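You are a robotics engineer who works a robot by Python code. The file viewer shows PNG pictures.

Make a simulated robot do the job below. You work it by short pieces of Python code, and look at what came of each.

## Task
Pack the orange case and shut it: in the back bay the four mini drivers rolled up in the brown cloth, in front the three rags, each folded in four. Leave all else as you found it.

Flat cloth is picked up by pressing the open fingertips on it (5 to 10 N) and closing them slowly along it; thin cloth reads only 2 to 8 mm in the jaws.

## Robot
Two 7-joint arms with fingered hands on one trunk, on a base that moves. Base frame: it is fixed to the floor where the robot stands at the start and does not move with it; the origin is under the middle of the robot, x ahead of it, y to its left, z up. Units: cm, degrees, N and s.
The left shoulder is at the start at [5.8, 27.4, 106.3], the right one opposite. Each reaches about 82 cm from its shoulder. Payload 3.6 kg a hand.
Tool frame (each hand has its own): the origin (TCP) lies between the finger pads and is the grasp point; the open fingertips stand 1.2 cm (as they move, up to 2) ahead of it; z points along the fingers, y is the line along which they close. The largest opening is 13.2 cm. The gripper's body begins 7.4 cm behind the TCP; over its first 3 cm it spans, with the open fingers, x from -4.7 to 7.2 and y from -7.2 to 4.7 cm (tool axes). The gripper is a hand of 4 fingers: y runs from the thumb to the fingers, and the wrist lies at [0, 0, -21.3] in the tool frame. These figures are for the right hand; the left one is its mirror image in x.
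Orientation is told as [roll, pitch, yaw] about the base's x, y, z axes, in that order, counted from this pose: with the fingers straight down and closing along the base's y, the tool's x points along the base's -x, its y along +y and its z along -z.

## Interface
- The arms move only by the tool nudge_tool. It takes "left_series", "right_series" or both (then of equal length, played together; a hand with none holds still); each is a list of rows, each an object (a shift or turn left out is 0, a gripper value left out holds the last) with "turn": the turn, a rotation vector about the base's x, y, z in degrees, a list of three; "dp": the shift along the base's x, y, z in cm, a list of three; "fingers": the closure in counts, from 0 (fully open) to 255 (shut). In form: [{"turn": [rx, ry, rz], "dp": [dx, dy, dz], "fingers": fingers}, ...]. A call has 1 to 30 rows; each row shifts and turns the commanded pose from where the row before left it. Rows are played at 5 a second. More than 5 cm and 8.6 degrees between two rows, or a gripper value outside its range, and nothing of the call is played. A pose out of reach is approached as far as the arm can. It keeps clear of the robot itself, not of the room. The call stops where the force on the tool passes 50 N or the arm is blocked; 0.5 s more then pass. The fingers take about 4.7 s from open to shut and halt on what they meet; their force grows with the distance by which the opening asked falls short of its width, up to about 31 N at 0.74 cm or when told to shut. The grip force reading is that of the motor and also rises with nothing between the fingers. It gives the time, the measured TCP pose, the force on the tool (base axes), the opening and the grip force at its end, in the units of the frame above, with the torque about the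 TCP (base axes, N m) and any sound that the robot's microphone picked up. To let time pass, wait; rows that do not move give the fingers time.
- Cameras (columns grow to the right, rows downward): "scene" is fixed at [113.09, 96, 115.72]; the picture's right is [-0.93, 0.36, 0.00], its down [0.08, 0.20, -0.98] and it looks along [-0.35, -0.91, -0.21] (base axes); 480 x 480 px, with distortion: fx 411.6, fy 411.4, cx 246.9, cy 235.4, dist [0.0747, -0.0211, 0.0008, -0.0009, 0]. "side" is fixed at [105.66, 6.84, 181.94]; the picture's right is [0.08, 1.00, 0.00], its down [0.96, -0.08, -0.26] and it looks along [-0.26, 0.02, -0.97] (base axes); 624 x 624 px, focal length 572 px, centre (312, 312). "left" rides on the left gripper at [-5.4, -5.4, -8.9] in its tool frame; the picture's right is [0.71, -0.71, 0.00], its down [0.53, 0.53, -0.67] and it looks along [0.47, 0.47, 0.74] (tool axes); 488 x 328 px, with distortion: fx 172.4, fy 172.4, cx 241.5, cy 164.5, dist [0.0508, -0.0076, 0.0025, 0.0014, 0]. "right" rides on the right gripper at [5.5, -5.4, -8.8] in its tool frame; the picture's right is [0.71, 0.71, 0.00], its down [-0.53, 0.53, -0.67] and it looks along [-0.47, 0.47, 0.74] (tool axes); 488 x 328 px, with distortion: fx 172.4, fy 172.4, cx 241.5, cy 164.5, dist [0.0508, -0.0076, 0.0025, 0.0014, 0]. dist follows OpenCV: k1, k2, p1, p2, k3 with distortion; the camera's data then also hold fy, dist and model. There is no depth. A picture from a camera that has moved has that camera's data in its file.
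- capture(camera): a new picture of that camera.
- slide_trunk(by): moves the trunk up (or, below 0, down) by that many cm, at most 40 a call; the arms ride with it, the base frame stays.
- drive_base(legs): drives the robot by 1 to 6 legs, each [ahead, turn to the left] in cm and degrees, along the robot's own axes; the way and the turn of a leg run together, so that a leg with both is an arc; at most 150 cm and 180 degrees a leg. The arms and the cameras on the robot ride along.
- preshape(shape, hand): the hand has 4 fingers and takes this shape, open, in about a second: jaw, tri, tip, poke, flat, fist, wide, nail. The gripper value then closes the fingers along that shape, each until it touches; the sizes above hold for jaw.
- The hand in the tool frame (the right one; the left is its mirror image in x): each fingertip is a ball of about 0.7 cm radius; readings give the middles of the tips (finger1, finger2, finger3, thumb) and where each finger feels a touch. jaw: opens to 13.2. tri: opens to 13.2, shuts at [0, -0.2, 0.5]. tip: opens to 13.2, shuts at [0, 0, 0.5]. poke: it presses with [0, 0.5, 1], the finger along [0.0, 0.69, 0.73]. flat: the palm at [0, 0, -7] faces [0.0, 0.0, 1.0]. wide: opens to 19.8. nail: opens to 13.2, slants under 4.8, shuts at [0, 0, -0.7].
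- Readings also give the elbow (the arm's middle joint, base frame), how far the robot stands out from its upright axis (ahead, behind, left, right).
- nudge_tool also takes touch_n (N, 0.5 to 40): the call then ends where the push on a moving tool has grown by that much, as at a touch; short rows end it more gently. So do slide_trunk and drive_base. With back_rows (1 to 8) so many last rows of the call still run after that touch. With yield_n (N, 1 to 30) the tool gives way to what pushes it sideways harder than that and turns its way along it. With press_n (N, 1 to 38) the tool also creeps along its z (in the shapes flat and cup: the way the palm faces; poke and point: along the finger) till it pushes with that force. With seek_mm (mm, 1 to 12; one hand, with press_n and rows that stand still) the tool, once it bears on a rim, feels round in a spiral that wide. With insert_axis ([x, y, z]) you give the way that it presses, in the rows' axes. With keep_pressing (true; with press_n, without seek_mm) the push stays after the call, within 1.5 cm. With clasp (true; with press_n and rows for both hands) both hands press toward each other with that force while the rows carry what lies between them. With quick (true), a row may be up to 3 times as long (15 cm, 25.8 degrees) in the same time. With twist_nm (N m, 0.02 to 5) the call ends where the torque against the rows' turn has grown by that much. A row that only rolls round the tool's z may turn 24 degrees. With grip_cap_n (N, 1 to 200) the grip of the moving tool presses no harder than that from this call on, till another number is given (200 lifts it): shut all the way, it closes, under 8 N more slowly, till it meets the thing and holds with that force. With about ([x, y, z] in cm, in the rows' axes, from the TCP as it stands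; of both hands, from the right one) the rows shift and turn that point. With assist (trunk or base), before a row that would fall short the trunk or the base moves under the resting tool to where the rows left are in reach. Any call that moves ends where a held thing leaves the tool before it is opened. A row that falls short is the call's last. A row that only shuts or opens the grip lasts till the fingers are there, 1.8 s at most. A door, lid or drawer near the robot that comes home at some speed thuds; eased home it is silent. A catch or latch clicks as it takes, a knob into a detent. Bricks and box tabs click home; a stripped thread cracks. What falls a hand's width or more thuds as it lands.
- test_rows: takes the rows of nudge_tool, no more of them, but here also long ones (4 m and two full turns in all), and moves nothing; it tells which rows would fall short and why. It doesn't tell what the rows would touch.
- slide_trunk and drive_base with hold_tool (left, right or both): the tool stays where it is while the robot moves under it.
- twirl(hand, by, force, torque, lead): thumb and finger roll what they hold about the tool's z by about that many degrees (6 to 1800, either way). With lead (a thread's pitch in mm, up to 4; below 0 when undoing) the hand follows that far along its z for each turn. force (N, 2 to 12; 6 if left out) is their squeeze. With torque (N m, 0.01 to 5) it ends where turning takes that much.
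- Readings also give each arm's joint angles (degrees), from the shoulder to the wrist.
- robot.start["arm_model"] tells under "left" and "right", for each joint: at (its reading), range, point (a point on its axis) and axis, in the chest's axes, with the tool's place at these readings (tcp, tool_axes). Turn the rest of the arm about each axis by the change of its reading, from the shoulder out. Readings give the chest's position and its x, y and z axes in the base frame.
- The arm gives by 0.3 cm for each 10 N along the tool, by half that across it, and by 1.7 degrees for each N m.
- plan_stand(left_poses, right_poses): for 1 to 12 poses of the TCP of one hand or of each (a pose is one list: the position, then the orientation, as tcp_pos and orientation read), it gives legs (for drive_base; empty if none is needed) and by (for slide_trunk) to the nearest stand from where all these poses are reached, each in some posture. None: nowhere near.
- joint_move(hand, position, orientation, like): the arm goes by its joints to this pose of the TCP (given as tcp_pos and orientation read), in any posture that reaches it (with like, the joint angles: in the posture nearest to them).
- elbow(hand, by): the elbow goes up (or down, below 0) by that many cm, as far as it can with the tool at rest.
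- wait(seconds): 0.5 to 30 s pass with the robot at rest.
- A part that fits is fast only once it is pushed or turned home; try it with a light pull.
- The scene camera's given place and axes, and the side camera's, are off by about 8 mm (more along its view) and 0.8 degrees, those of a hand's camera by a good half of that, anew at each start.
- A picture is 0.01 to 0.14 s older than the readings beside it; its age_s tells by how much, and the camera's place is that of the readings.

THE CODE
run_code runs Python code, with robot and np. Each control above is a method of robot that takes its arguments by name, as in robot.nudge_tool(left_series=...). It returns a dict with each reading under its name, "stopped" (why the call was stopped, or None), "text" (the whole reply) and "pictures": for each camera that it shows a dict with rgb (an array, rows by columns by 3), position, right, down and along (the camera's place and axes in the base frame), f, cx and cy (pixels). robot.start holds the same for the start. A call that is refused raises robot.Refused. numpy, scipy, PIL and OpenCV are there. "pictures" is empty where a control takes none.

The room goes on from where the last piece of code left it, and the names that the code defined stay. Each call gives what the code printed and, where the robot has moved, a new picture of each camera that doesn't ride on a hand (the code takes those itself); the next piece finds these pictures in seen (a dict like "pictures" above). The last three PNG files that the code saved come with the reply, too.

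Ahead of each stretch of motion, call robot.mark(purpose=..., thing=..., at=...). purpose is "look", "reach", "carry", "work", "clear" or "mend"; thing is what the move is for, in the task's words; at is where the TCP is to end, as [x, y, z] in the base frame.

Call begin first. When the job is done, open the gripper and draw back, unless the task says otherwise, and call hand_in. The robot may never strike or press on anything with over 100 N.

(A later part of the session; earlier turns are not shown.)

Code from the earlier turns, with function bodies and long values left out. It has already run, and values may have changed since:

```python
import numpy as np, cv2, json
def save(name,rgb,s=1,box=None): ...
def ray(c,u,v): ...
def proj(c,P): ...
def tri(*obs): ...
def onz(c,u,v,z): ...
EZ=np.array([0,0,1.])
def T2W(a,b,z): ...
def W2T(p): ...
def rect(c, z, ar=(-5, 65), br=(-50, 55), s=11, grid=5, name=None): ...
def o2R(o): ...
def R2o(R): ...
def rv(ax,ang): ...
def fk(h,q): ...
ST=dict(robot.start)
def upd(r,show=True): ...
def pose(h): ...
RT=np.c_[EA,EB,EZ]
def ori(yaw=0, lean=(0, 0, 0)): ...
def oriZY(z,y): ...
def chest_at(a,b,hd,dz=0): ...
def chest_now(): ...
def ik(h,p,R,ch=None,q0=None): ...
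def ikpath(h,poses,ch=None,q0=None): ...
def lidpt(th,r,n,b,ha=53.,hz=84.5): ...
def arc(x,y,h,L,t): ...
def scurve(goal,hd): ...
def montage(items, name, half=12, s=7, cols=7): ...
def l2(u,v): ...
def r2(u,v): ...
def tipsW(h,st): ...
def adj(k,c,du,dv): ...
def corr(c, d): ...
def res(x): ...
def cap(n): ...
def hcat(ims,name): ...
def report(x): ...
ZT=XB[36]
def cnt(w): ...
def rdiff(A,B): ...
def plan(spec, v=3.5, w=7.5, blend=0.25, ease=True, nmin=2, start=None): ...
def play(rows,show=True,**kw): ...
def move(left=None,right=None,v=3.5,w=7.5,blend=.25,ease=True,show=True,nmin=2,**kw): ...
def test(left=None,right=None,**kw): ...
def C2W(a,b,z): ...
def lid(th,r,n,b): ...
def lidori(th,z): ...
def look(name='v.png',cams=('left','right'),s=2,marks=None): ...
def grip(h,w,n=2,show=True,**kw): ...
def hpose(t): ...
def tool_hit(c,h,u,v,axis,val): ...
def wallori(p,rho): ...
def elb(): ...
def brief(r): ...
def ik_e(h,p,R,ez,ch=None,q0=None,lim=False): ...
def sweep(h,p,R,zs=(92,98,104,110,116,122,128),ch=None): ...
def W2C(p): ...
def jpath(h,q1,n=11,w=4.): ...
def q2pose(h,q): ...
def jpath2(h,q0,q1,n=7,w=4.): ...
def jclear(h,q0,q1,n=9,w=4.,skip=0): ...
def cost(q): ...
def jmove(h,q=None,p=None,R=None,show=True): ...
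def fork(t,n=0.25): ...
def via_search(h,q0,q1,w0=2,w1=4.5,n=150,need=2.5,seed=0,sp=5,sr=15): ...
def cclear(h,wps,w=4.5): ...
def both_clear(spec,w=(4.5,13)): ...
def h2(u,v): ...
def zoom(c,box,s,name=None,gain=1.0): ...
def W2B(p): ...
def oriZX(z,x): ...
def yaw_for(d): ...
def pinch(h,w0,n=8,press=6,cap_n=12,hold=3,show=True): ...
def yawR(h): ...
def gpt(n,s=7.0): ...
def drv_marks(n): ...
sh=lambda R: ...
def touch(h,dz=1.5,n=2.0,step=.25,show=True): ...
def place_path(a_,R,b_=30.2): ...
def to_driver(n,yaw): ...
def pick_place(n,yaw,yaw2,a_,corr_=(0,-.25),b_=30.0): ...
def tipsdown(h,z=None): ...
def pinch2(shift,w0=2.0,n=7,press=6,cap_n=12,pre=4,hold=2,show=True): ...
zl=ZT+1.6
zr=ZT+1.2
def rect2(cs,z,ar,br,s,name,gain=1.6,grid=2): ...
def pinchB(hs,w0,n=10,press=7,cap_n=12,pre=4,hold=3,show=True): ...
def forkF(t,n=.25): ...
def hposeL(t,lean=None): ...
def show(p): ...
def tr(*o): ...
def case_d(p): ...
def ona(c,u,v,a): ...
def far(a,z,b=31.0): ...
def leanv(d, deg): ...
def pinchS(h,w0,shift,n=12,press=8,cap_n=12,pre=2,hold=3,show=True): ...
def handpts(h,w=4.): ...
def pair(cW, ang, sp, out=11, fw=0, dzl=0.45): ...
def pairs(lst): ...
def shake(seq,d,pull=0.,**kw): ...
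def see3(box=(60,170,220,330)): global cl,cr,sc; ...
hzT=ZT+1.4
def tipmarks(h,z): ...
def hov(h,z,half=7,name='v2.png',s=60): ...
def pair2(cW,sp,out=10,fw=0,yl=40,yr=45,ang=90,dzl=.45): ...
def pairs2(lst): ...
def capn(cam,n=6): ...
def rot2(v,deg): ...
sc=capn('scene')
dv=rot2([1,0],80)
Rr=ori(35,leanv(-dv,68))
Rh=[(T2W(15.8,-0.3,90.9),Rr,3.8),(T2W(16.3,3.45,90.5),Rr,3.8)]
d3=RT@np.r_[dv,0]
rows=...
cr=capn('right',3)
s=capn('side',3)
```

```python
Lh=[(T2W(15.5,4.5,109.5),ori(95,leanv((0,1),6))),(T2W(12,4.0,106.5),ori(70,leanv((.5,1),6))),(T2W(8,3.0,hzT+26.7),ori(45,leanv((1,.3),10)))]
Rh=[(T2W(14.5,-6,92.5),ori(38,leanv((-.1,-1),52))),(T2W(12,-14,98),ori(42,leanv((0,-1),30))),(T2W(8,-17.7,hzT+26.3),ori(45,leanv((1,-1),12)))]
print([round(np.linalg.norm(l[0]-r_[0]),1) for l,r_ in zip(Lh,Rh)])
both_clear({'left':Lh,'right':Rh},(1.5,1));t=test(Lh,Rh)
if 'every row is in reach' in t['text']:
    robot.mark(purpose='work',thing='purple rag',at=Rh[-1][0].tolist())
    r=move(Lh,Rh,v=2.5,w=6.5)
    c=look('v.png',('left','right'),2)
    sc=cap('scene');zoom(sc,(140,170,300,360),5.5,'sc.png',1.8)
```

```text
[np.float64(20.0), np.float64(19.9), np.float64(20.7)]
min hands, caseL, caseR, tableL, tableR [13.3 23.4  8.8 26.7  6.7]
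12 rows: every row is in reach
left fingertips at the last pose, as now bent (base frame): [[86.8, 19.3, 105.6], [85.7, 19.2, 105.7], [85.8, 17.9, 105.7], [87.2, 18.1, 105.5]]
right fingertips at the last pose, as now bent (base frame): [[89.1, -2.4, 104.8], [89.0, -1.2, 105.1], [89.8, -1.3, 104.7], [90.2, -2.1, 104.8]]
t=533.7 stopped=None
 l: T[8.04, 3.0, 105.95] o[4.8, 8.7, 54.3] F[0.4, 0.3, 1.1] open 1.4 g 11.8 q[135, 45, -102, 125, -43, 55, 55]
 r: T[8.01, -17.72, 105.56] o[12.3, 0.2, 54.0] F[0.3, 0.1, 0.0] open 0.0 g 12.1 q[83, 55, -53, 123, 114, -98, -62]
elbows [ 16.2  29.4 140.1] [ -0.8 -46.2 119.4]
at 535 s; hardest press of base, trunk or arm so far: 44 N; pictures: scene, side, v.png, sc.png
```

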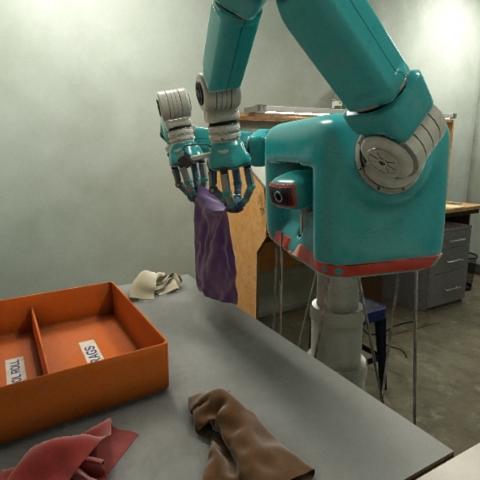

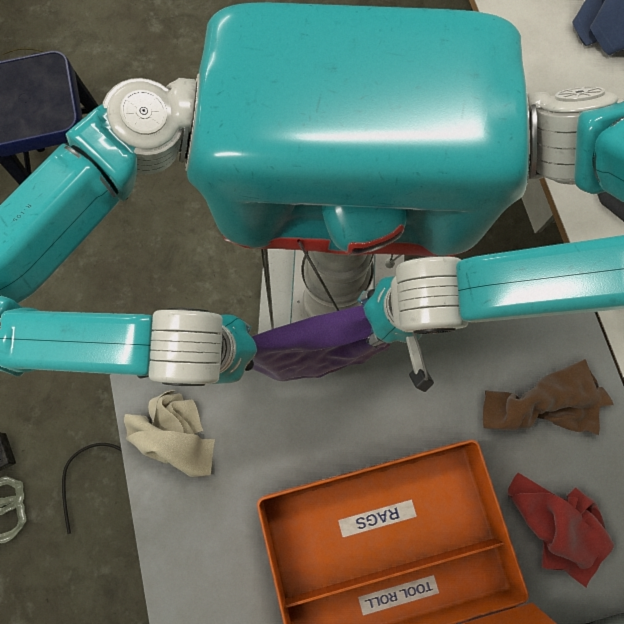

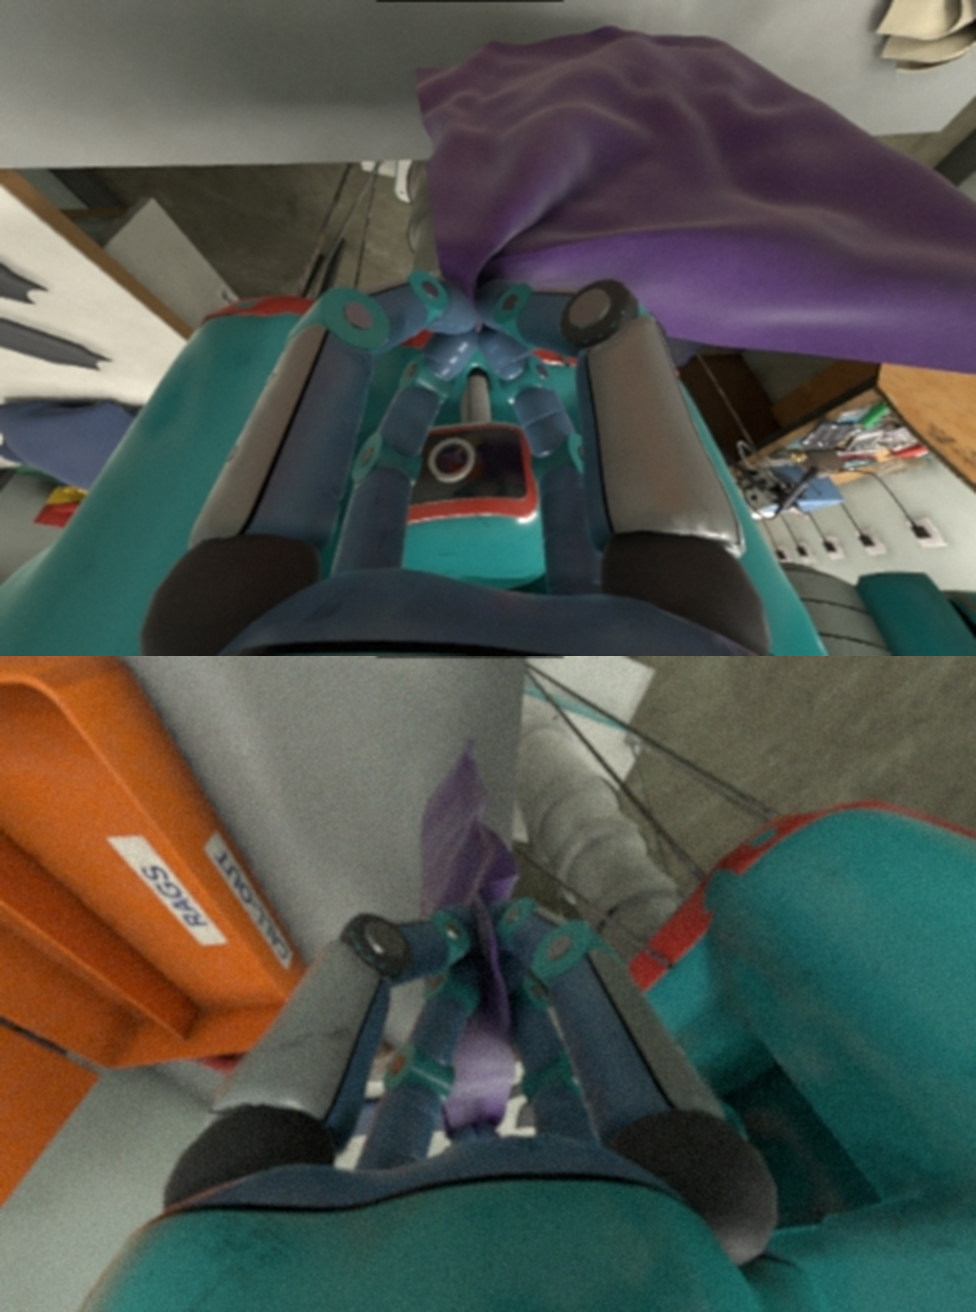

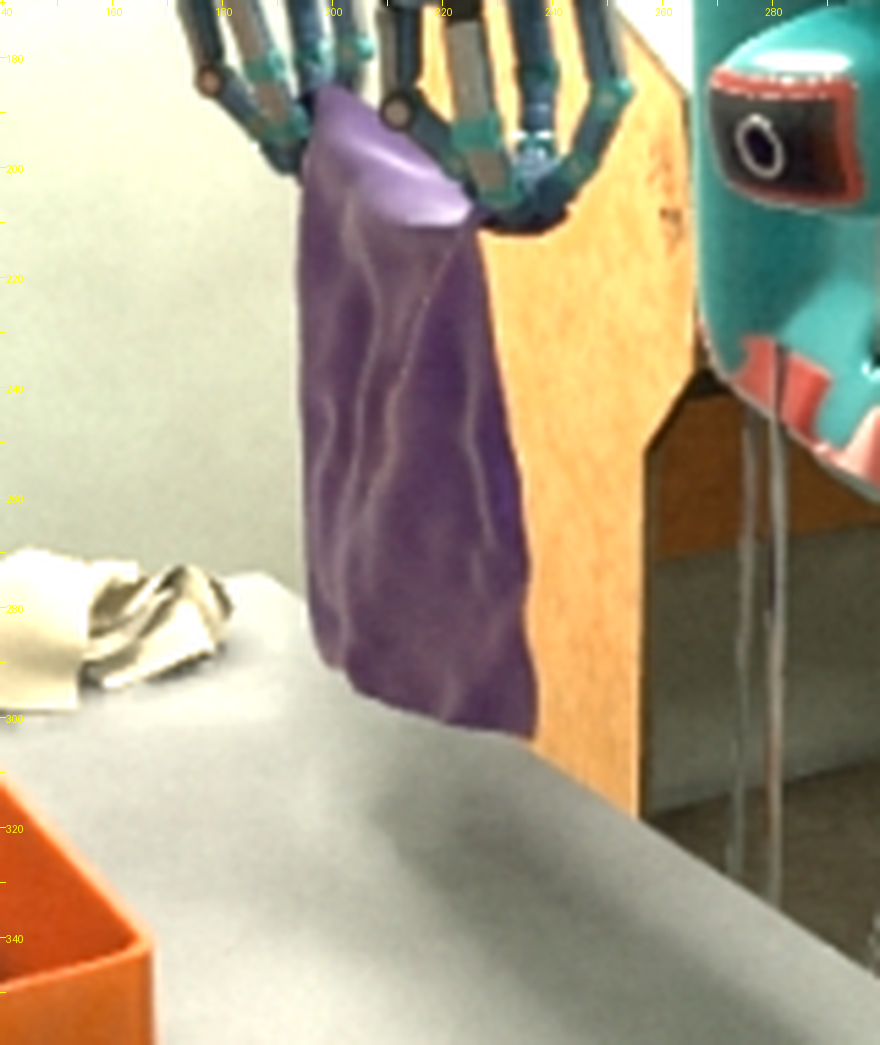

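```python
cl,cr=c['left'],c['right']
for nm,o in [('L',((cl,208,35),(sc,237,304))),('R',((cr,235,42),(sc,200,291))),('R2',((cr,235,42),(cl,361,20))),('mid',((cl,304,14),(sc,204,296)))]:
    p=tr(*o);print(nm,W2T(p).round(1),[(proj(c_,p)[0]-[u,v]).round(1) for c_,u,v in o])
```

```text
L [ 9.6  6.2 85.9] [array([-0.1,  0.4]), array([-0.2,  0.1])]
R [  6.2 -17.3  81.2] [array([-6.8, -3.1]), array([ 4.2, -1.2])]
R2 [  7.  -16.7  79.4] [array([-12.7,  -2.1]), array([-7.6, 16.9])]
mid [11.1 -6.3 83.9] [array([ 0.3, -0.6]), array([ 0.3, -0. ])]
at 535 s; hardest press of base, trunk or arm so far: 44 N; pictures: none, as the robot has not moved
```

```python
def sheet(path,bL,bR,off,yl=45,yr=45,ol=(0,0),orr=(0,0)):
    # path: (a,h,tangent angle,lean away); off: right grip is 2*off further along the sheet than the left
    L=[];R=[]
    for a,h,t,aw in path:
        ta,tz=np.cos(np.radians(t)),np.sin(np.radians(t))
        vl=np.array([aw,ol[1]+1e-6]);vr=np.array([aw,orr[1]-1e-6])
        L.append((T2W(a-off*ta,bL,zl+h-off*tz),ori(yl,leanv(vl,np.linalg.norm(vl)))))
        R.append((T2W(a+off*ta,bR,zr+h+off*tz),ori(yr,leanv(vr,np.linalg.norm(vr)))))
    return L,R
path=[(3.5,23.5,90,15),(2.8,20.6,90,15),(9,17.5,75,8),(18.5,11.0,65,0),(17,8.0,95,0)]
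Lh,Rh=sheet(path,2.6,-17.7,1.9,ol=(0,3),orr=(0,-8))
print([round(np.linalg.norm(l[0]-r_[0]),1) for l,r_ in zip(Lh,Rh)])
both_clear({'left':Lh,'right':Rh},(1.5,1));t=test(Lh,Rh)
if 'every row is in reach' in t['text']:
    robot.mark(purpose='work',thing='purple rag',at=T2W(10,-17.7,zr+.7).tolist())
    r=move(Lh,Rh,v=1.8,w=5)
    c=look('v.png',('left','right'),2)
    sc=cap('scene');zoom(sc,(140,240,300,370),6,'sc.png',1.8)
```

```text
[np.float64(20.6), np.float64(20.6), np.float64(20.6), np.float64(20.6), np.float64(20.6)]
min hands, caseL, caseR, tableL, tableR [13.   6.8  8.8  6.5  9.8]
12 rows: every row is in reach
left fingertips at the last pose, as now bent (base frame): [[96.0, 20.4, 85.3], [94.9, 20.3, 85.2], [94.9, 19.0, 85.2], [96.3, 19.2, 85.3]]
right fingertips at the last pose, as now bent (base frame): [[97.9, -0.9, 88.0], [97.8, 0.2, 88.4], [98.6, 0.1, 88.1], [99.1, -0.7, 88.2]]
t=539.6 stopped=None
 l: T[17.15, 2.54, 85.57] o[-2.4, 2.2, 54.1] F[0.6, 0.1, 0.6] open 1.4 g 11.6 q[123, 21, -131, 116, -75, 25, 68]
 r: T[16.83, -17.6, 88.94] o[5.5, -5.6, 54.1] F[0.2, 0.3, 0.0] open 0.0 g 11.7 q[70, 46, -68, 112, 83, -83, -74]
elbows [ 19.4  18.4 131.9] [  0.5 -44.4 110.5]
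at 540 s; hardest press of base, trunk or arm so far: 44 N; pictures: scene, side, v.png, sc.png
```

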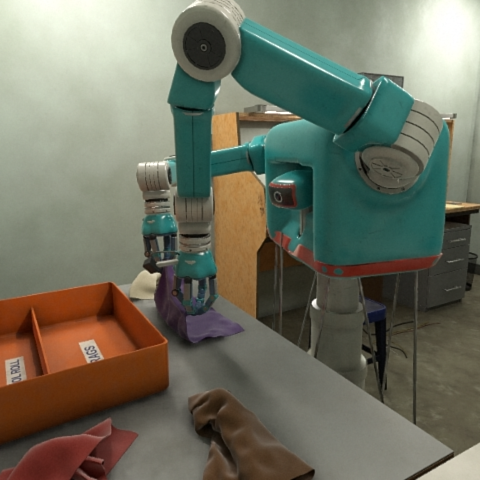

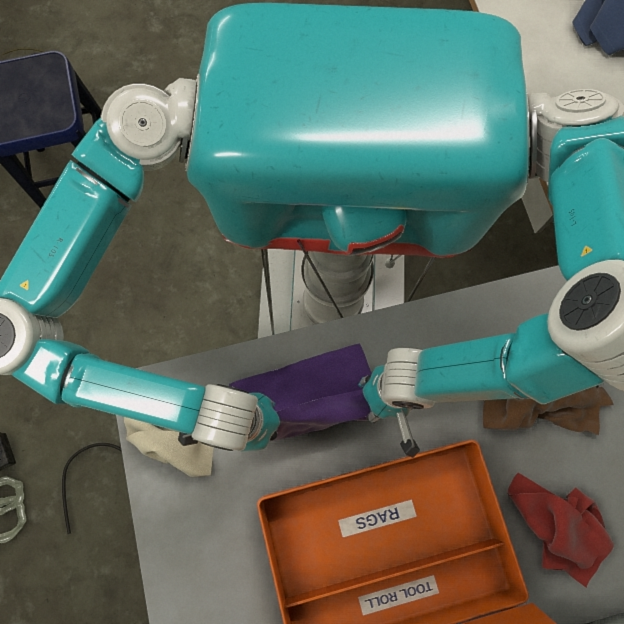

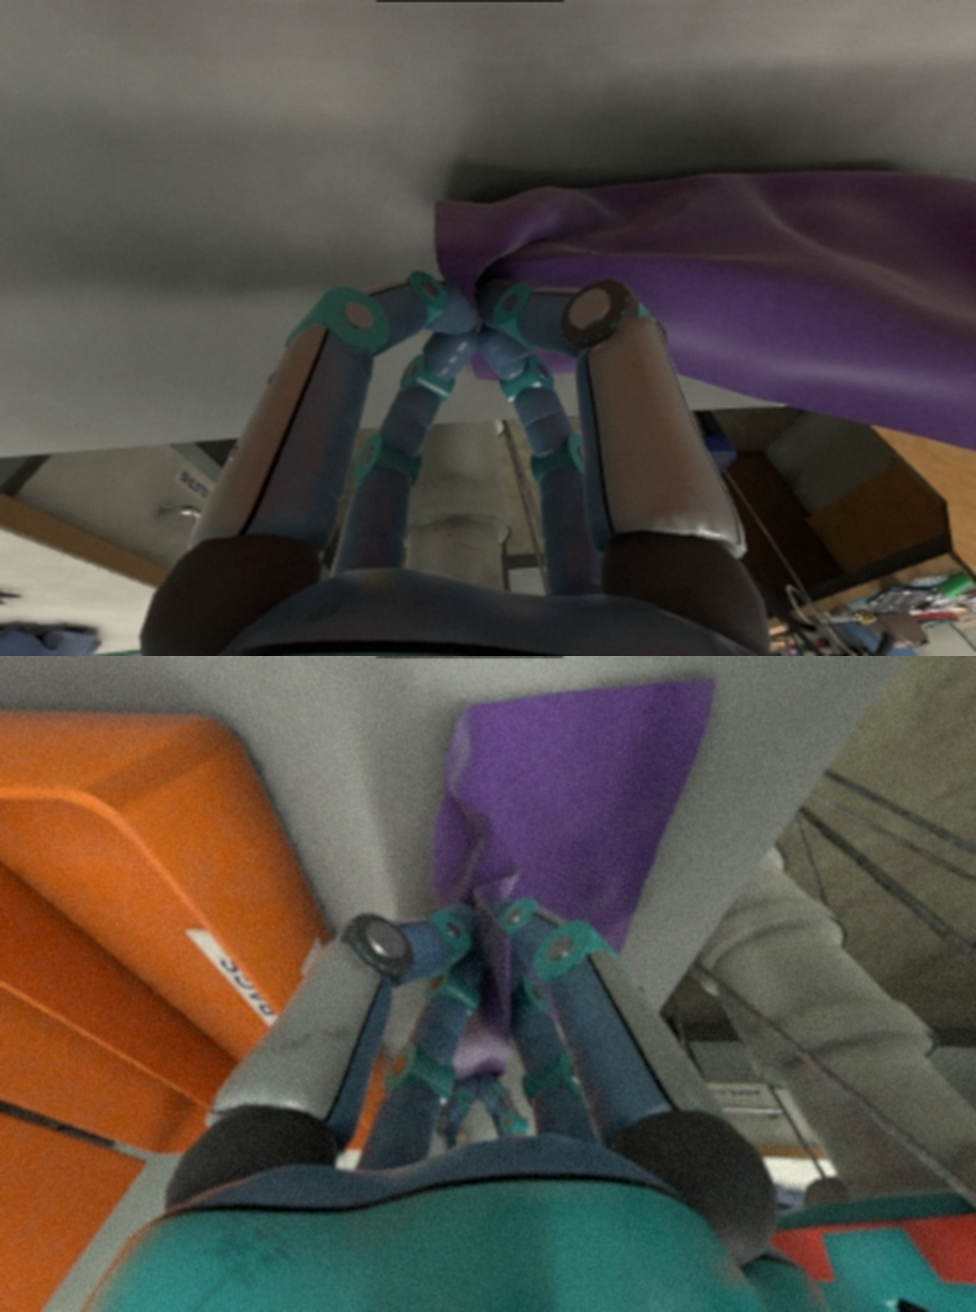

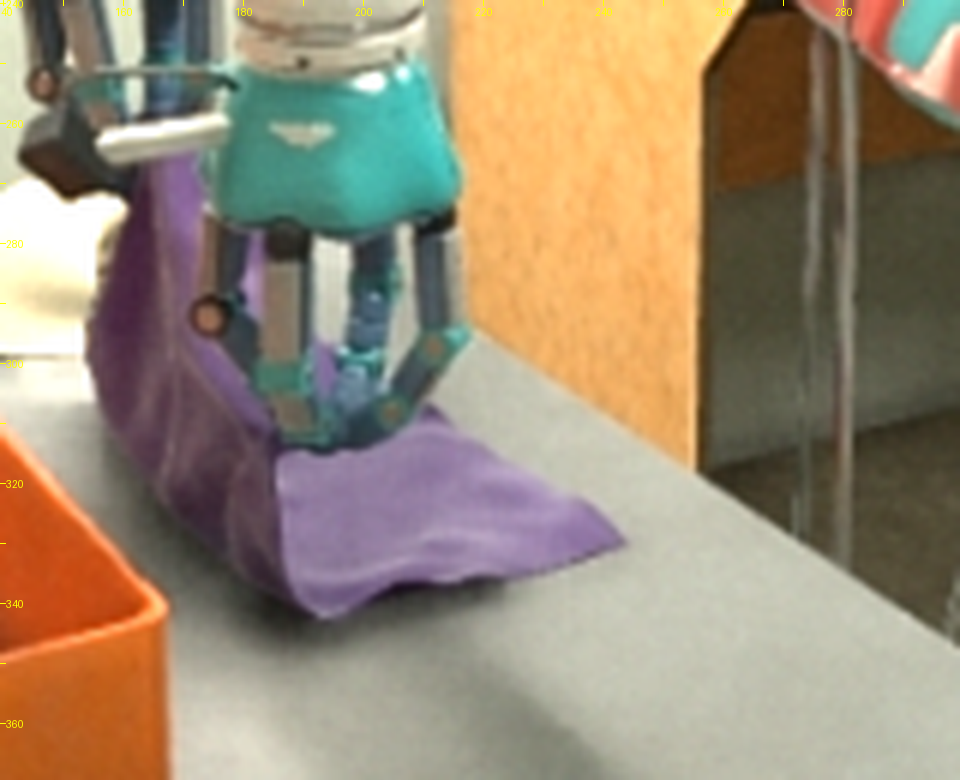

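```python
cl,cr=c['left'],c['right'];s=cap('side')
rect2([s],ZT+0.2,(0,24),(-25,9),32,'s.png',1.6)
print('R corner',W2T(onz(cr,357,12,ZT+.15)).round(2),W2T(onz(s,229.5,383,ZT+.15)).round(2),'R side',W2T(onz(cr,240,24,ZT+.2)).round(2))
print('L corner',W2T(onz(sc,243.5,330,ZT+.15)).round(2),W2T(onz(s,359,343.5,ZT+.15)).round(2),W2T(onz(cl,238,190,ZT+.6)).round(2))
print('L fold',W2T(tr((cl,218,100),(sc,188,335))).round(2),W2T(onz(sc,194,342,ZT+.2)).round(2))
zoom(cr,(190,60,310,230),6,'v.png',2.2)
```

```text
R corner [  7.57 -22.82  78.01] [  7.28 -22.38  78.01] R side [ 16.97 -22.11  78.06]
L corner [ 5.89  2.38 78.01] [ 5.77  2.27 78.01] [ 5.93  2.55 78.46]
L fold [19.34  3.98 80.68] [17.29  2.27 78.06]
at 540 s; hardest press of base, trunk or arm so far: 44 N; pictures: s.png, v.png
```

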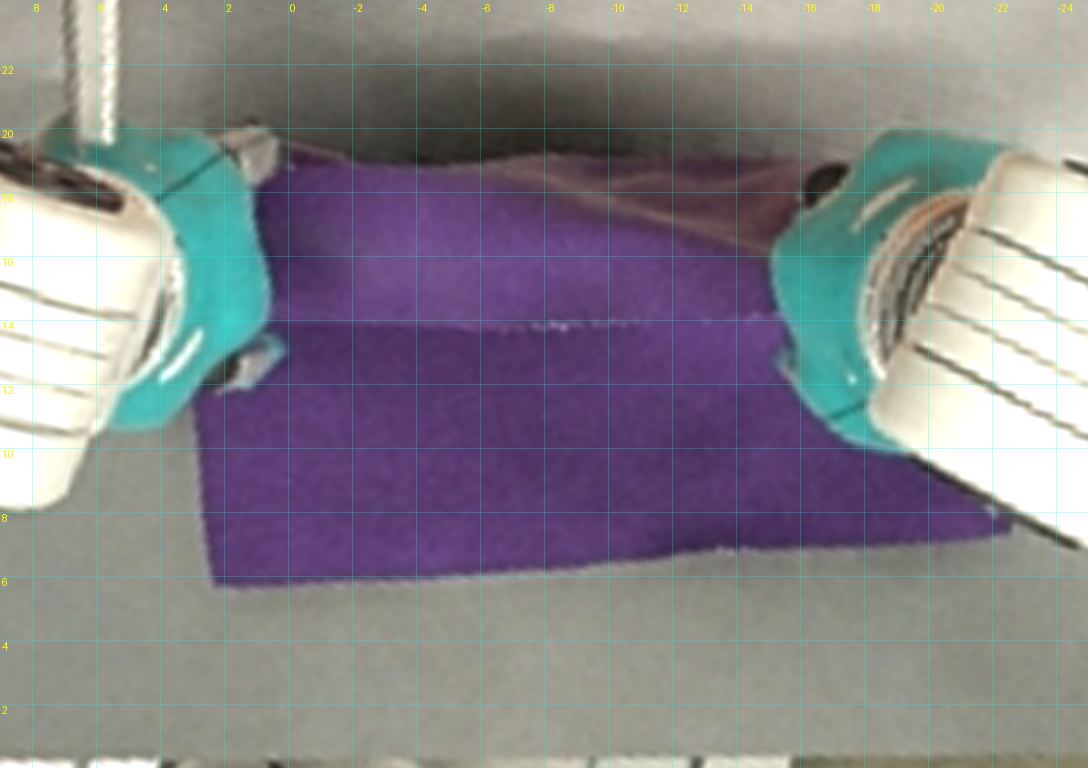

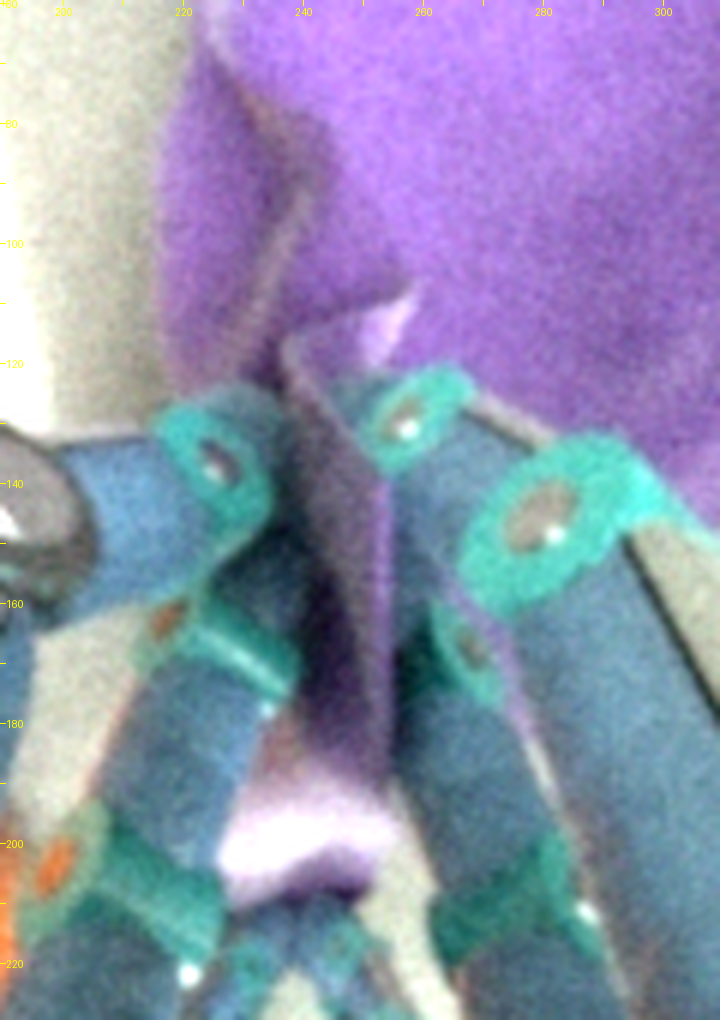

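```python
Lh=[(T2W(15,2.2,zl+5.2),ori(46,leanv((0,1),3))),(T2W(12.8,1.7,zl+3.0),ori(47,leanv((0,1),2))),(T2W(11.2,1.25,zl+0.9),ori(48))]
Rh=[(T2W(13.8,-18.1,zr+8),ori(46,leanv((-.6,-1),8))),(T2W(11,-18.7,zr+4.5),ori(47,leanv((-1,-.3),12))),(T2W(9.3,-19.1,zr+0.9),ori(48,leanv((-1,0),16)))]
print([round(np.linalg.norm(l[0]-r_[0]),1) for l,r_ in zip(Lh,Rh)])
both_clear({'left':Lh,'right':Rh},(1.5,1));t=test(Lh,Rh)
if 'every row is in reach' in t['text']:
    r=move(Lh,Rh,v=1.4,w=5)
    c=look('v.png',('left','right'),2)
    s=cap('side');rect2([s],ZT+0.4,(0,24),(-25,9),32,'s.png',1.6)
    sc=cap('scene');zoom(sc,(150,260,290,360),7,'sc.png',1.8)
```

```text
[np.float64(20.5), np.float64(20.5), np.float64(20.4)]
min hands, caseL, caseR, tableL, tableR [10.8  6.4  9.3  1.3  0.7]
6 rows: every row is in reach
left fingertips at the last pose, as now bent (base frame): [[90.3, 18.2, 80.1], [89.1, 18.0, 80.0], [89.3, 16.7, 79.9], [90.7, 17.0, 80.0]]
right fingertips at the last pose, as now bent (base frame): [[91.0, -3.7, 79.0], [90.8, -2.5, 79.2], [91.7, -2.6, 79.2], [92.1, -3.4, 79.5]]
t=542.9 stopped=None
 l: T[11.14, 1.33, 80.4] o[0.2, -0.2, 57.0] F[0.6, 0.0, 1.1] open 1.4 g 12.3 q[99, 21, -111, 115, -99, 52, 89]
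 r: T[9.27, -19.11, 80.01] o[-12.2, -10.9, 58.0] F[0.3, 0.3, 0.0] open 0.0 g 11.9 q[56, 50, -81, 133, 42, -82, -57]
elbows [ 23.7  19.9 120. ] [ -4.6 -46.7 104.8]
at 543 s; hardest press of base, trunk or arm so far: 44 N; pictures: scene, side, v.png, s.png, sc.png
```

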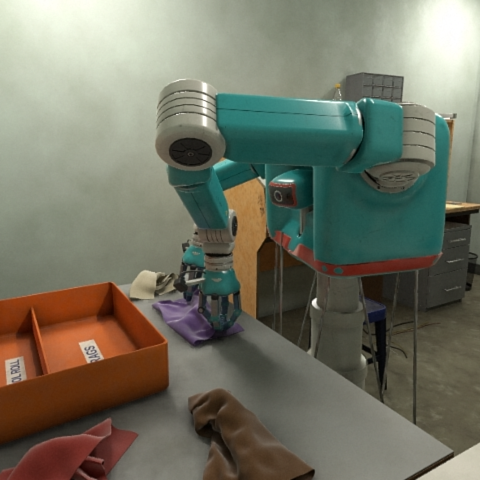

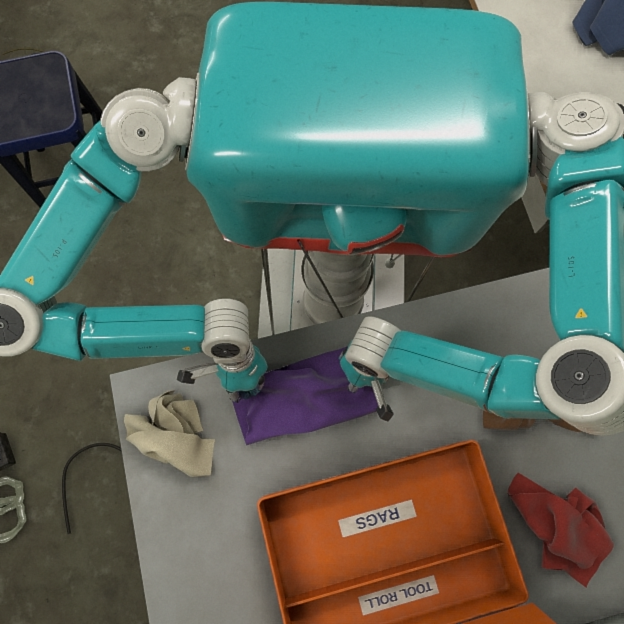

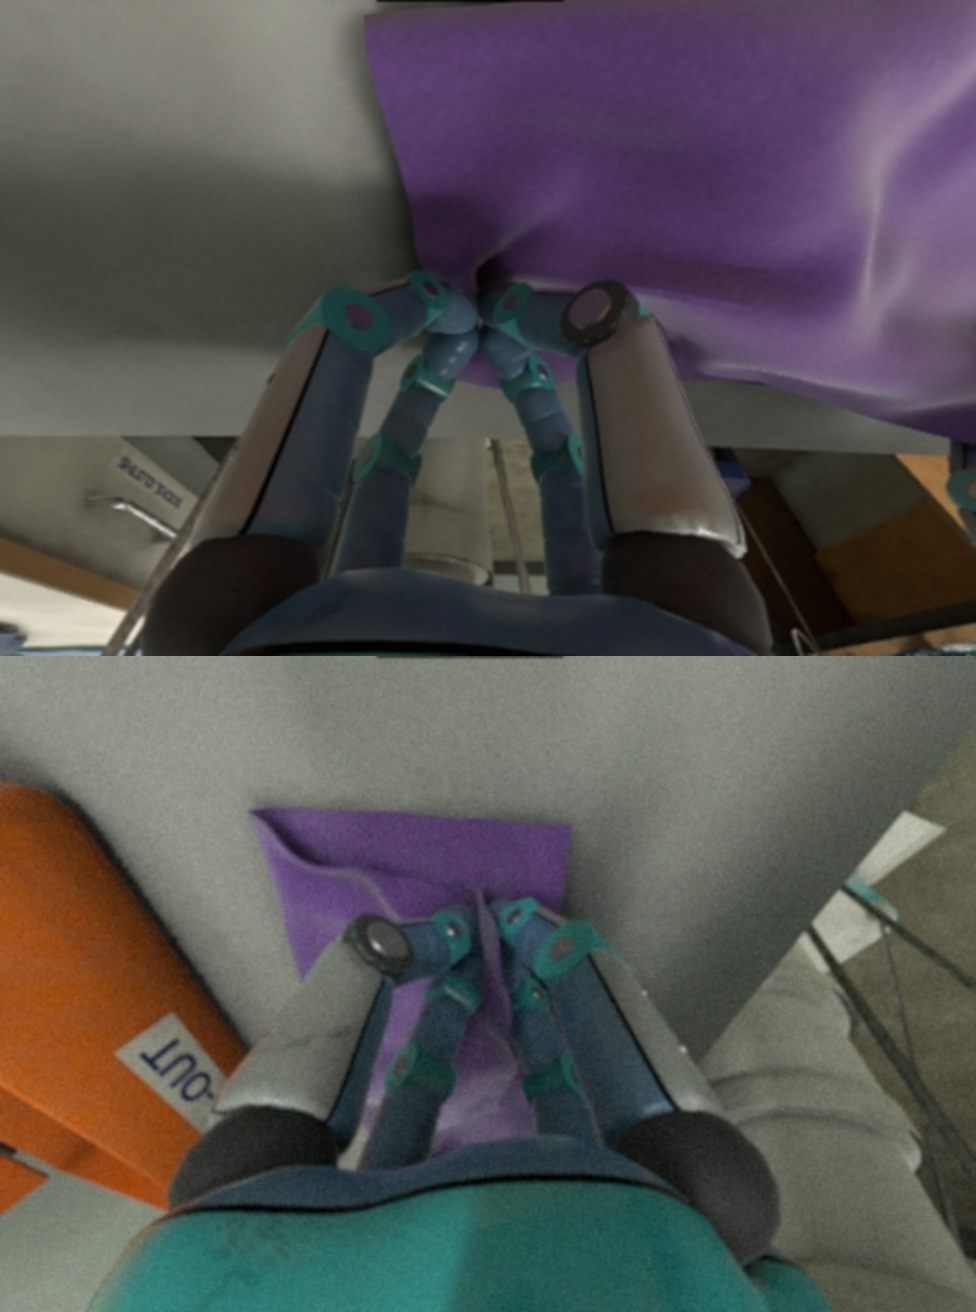

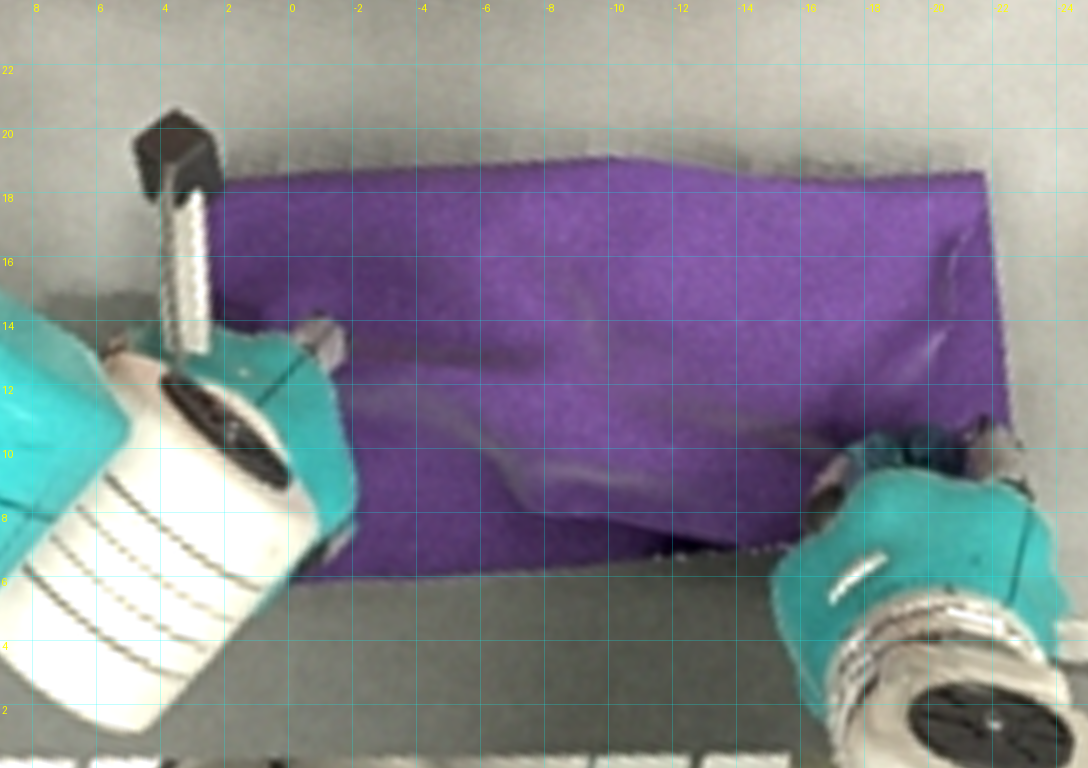

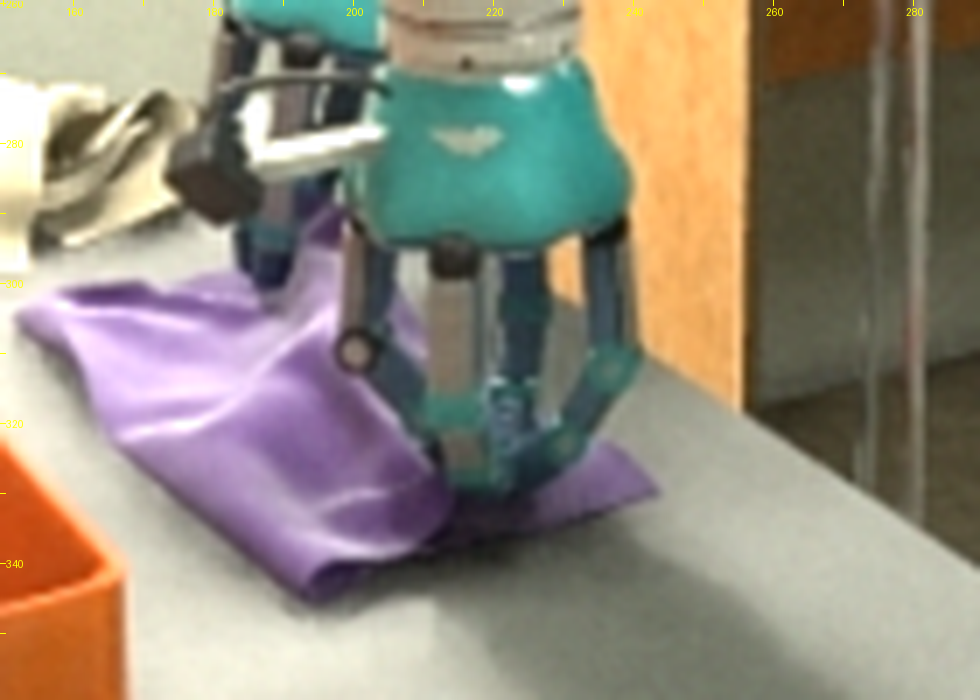

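```python
r=move(None,[(T2W(9.9,-20.1,zr+0.85),ori(48,leanv((-1,0),14)))],v=1,nmin=3)
robot.mark(purpose='clear',thing='purple rag',at=T2W(6,-20.3,zr+3).tolist())
r=grip(('left','right'),3.6,n=3,show=False)
Lh=[(T2W(9.8,1.25,zl+0.45),ori(48)),(T2W(6.3,1.1,zl+0.45),ori(48,leanv((1,0),4))),(T2W(5.5,1.0,zl+2),ori(48,leanv((1,0),6))),(T2W(9,-2,zl+6),ori(48,leanv((1,0),3)))]
Rh=[(T2W(8.9,-20.3,zr+0.55),ori(48,leanv((-1,0),8))),(T2W(5.6,-20.6,zr+0.45),ori(48)),(T2W(5.0,-20.6,zr+2),ori(48)),(T2W(8,-20.5,zr+5),ori(48))]
both_clear({'left':Lh,'right':Rh},(3.6,3.6));t=test(Lh,Rh)
if 'every row is in reach' in t['text']:
    r=move(Lh,Rh,v=1.3,w=5)
    c=look('v.png',('left','right'),2)
    s=cap('side');rect2([s],ZT+0.4,(0,24),(-25,9),32,'s.png',1.6)
    sc=cap('scene');zoom(sc,(140,260,280,360),7,'sc.png',1.8)
```

```text
t=543.8 stopped=None
 l: T[11.15, 1.35, 80.41] o[0.2, -0.2, 57.0] F[0.6, -0.3, 1.0] open 1.4 g 12.1 q[99, 21, -111, 115, -100, 52, 89]
 r: T[9.96, -20.1, 79.86] o[-10.5, -9.3, 57.9] F[0.1, 0.7, 0.1] open 0.0 g 12.2 q[57, 51, -80, 131, 47, -80, -60]
elbows [ 23.7  19.9 120. ] [ -4.7 -47.  105.6]
min hands, caseL, caseR, tableL, tableR [ 7.7  7.  14.9  1.   0.3]
7 rows: every row is in reach
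left fingertips at the last pose, as now bent (base frame): [[89.6, 16.0, 84.8], [86.1, 15.3, 85.0], [86.9, 11.8, 85.0], [90.3, 12.6, 84.8]]
right fingertips at the last pose, as now bent (base frame): [[88.8, -6.6, 83.6], [88.0, -3.2, 83.6], [91.5, -2.4, 83.6], [92.2, -5.8, 83.6]]
t=548.1 stopped=None
 l: T[8.97, -2.1, 85.48] o[2.4, 2.3, 57.4] F[0.7, 0.1, 0.9] open 3.56 g 0.0 q[103, 20, -103, 114, -88, 56, 85]
 r: T[7.93, -20.55, 84.08] o[0.1, -0.1, 57.4] F[0.1, 0.1, -0.1] open 3.68 g 0.0 q[63, 52, -75, 129, 71, -85, -65]
elbows [ 23.1  18.8 122.3] [ -3.2 -47.1 108.9]
at 548 s; hardest press of base, trunk or arm so far: 44 N; pictures: scene, side, v.png, s.png, sc.png
```

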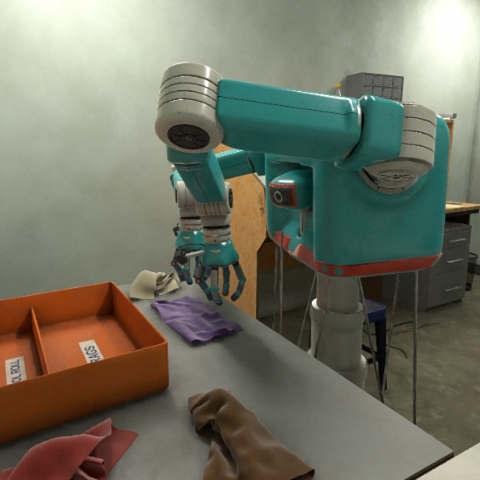

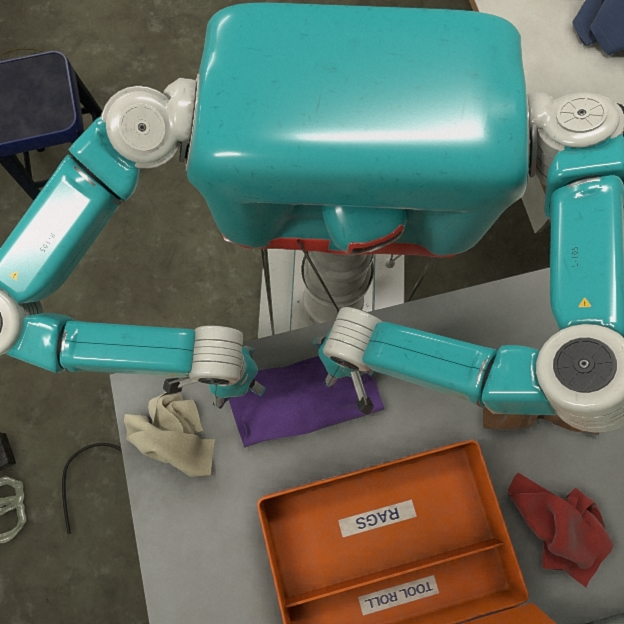

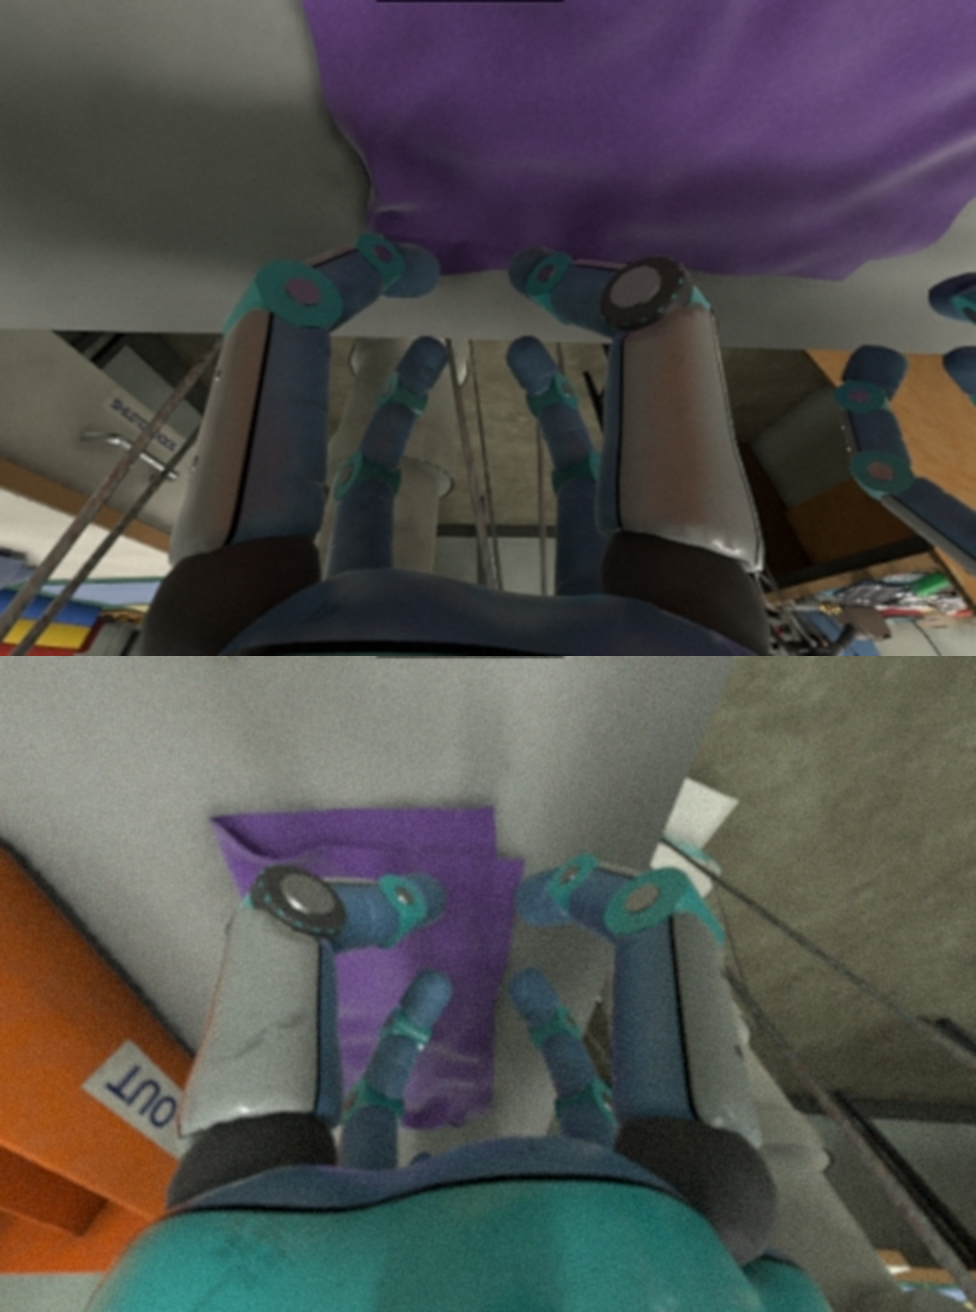

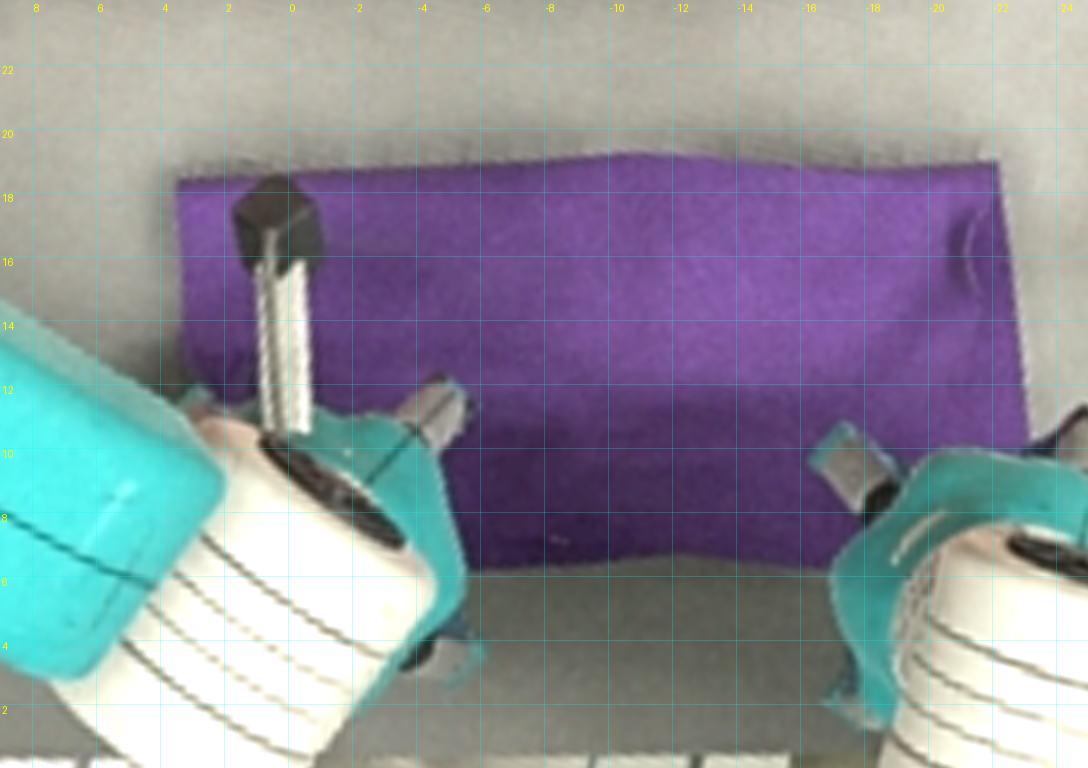

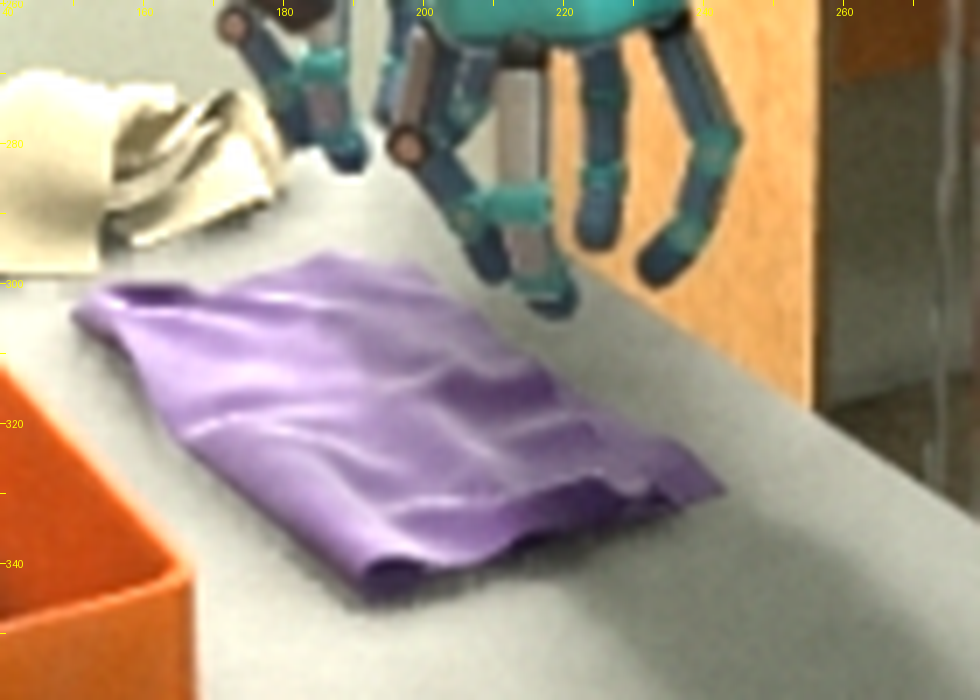

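```python
cr=capn('right',4)
rect2([cr],ZT+0.2,(3,22),(-26,-12),50,'v.png',1.8)
for nm,uv,z in[('bottom corner',(247,75),.15),('top corner',(262,101),.35),('crease',(106,81),.3),('top edge',(175,95),.4)]:print(nm,W2T(onz(cr,*uv,ZT+z)).round(2))
```

```text
bottom corner [  7.64 -23.72  78.01]
top corner [  6.17 -21.83  78.21]
crease [ 18.67 -22.5   78.16]
top edge [ 13.51 -21.86  78.26]
at 548 s; hardest press of base, trunk or arm so far: 44 N; pictures: v.png
```

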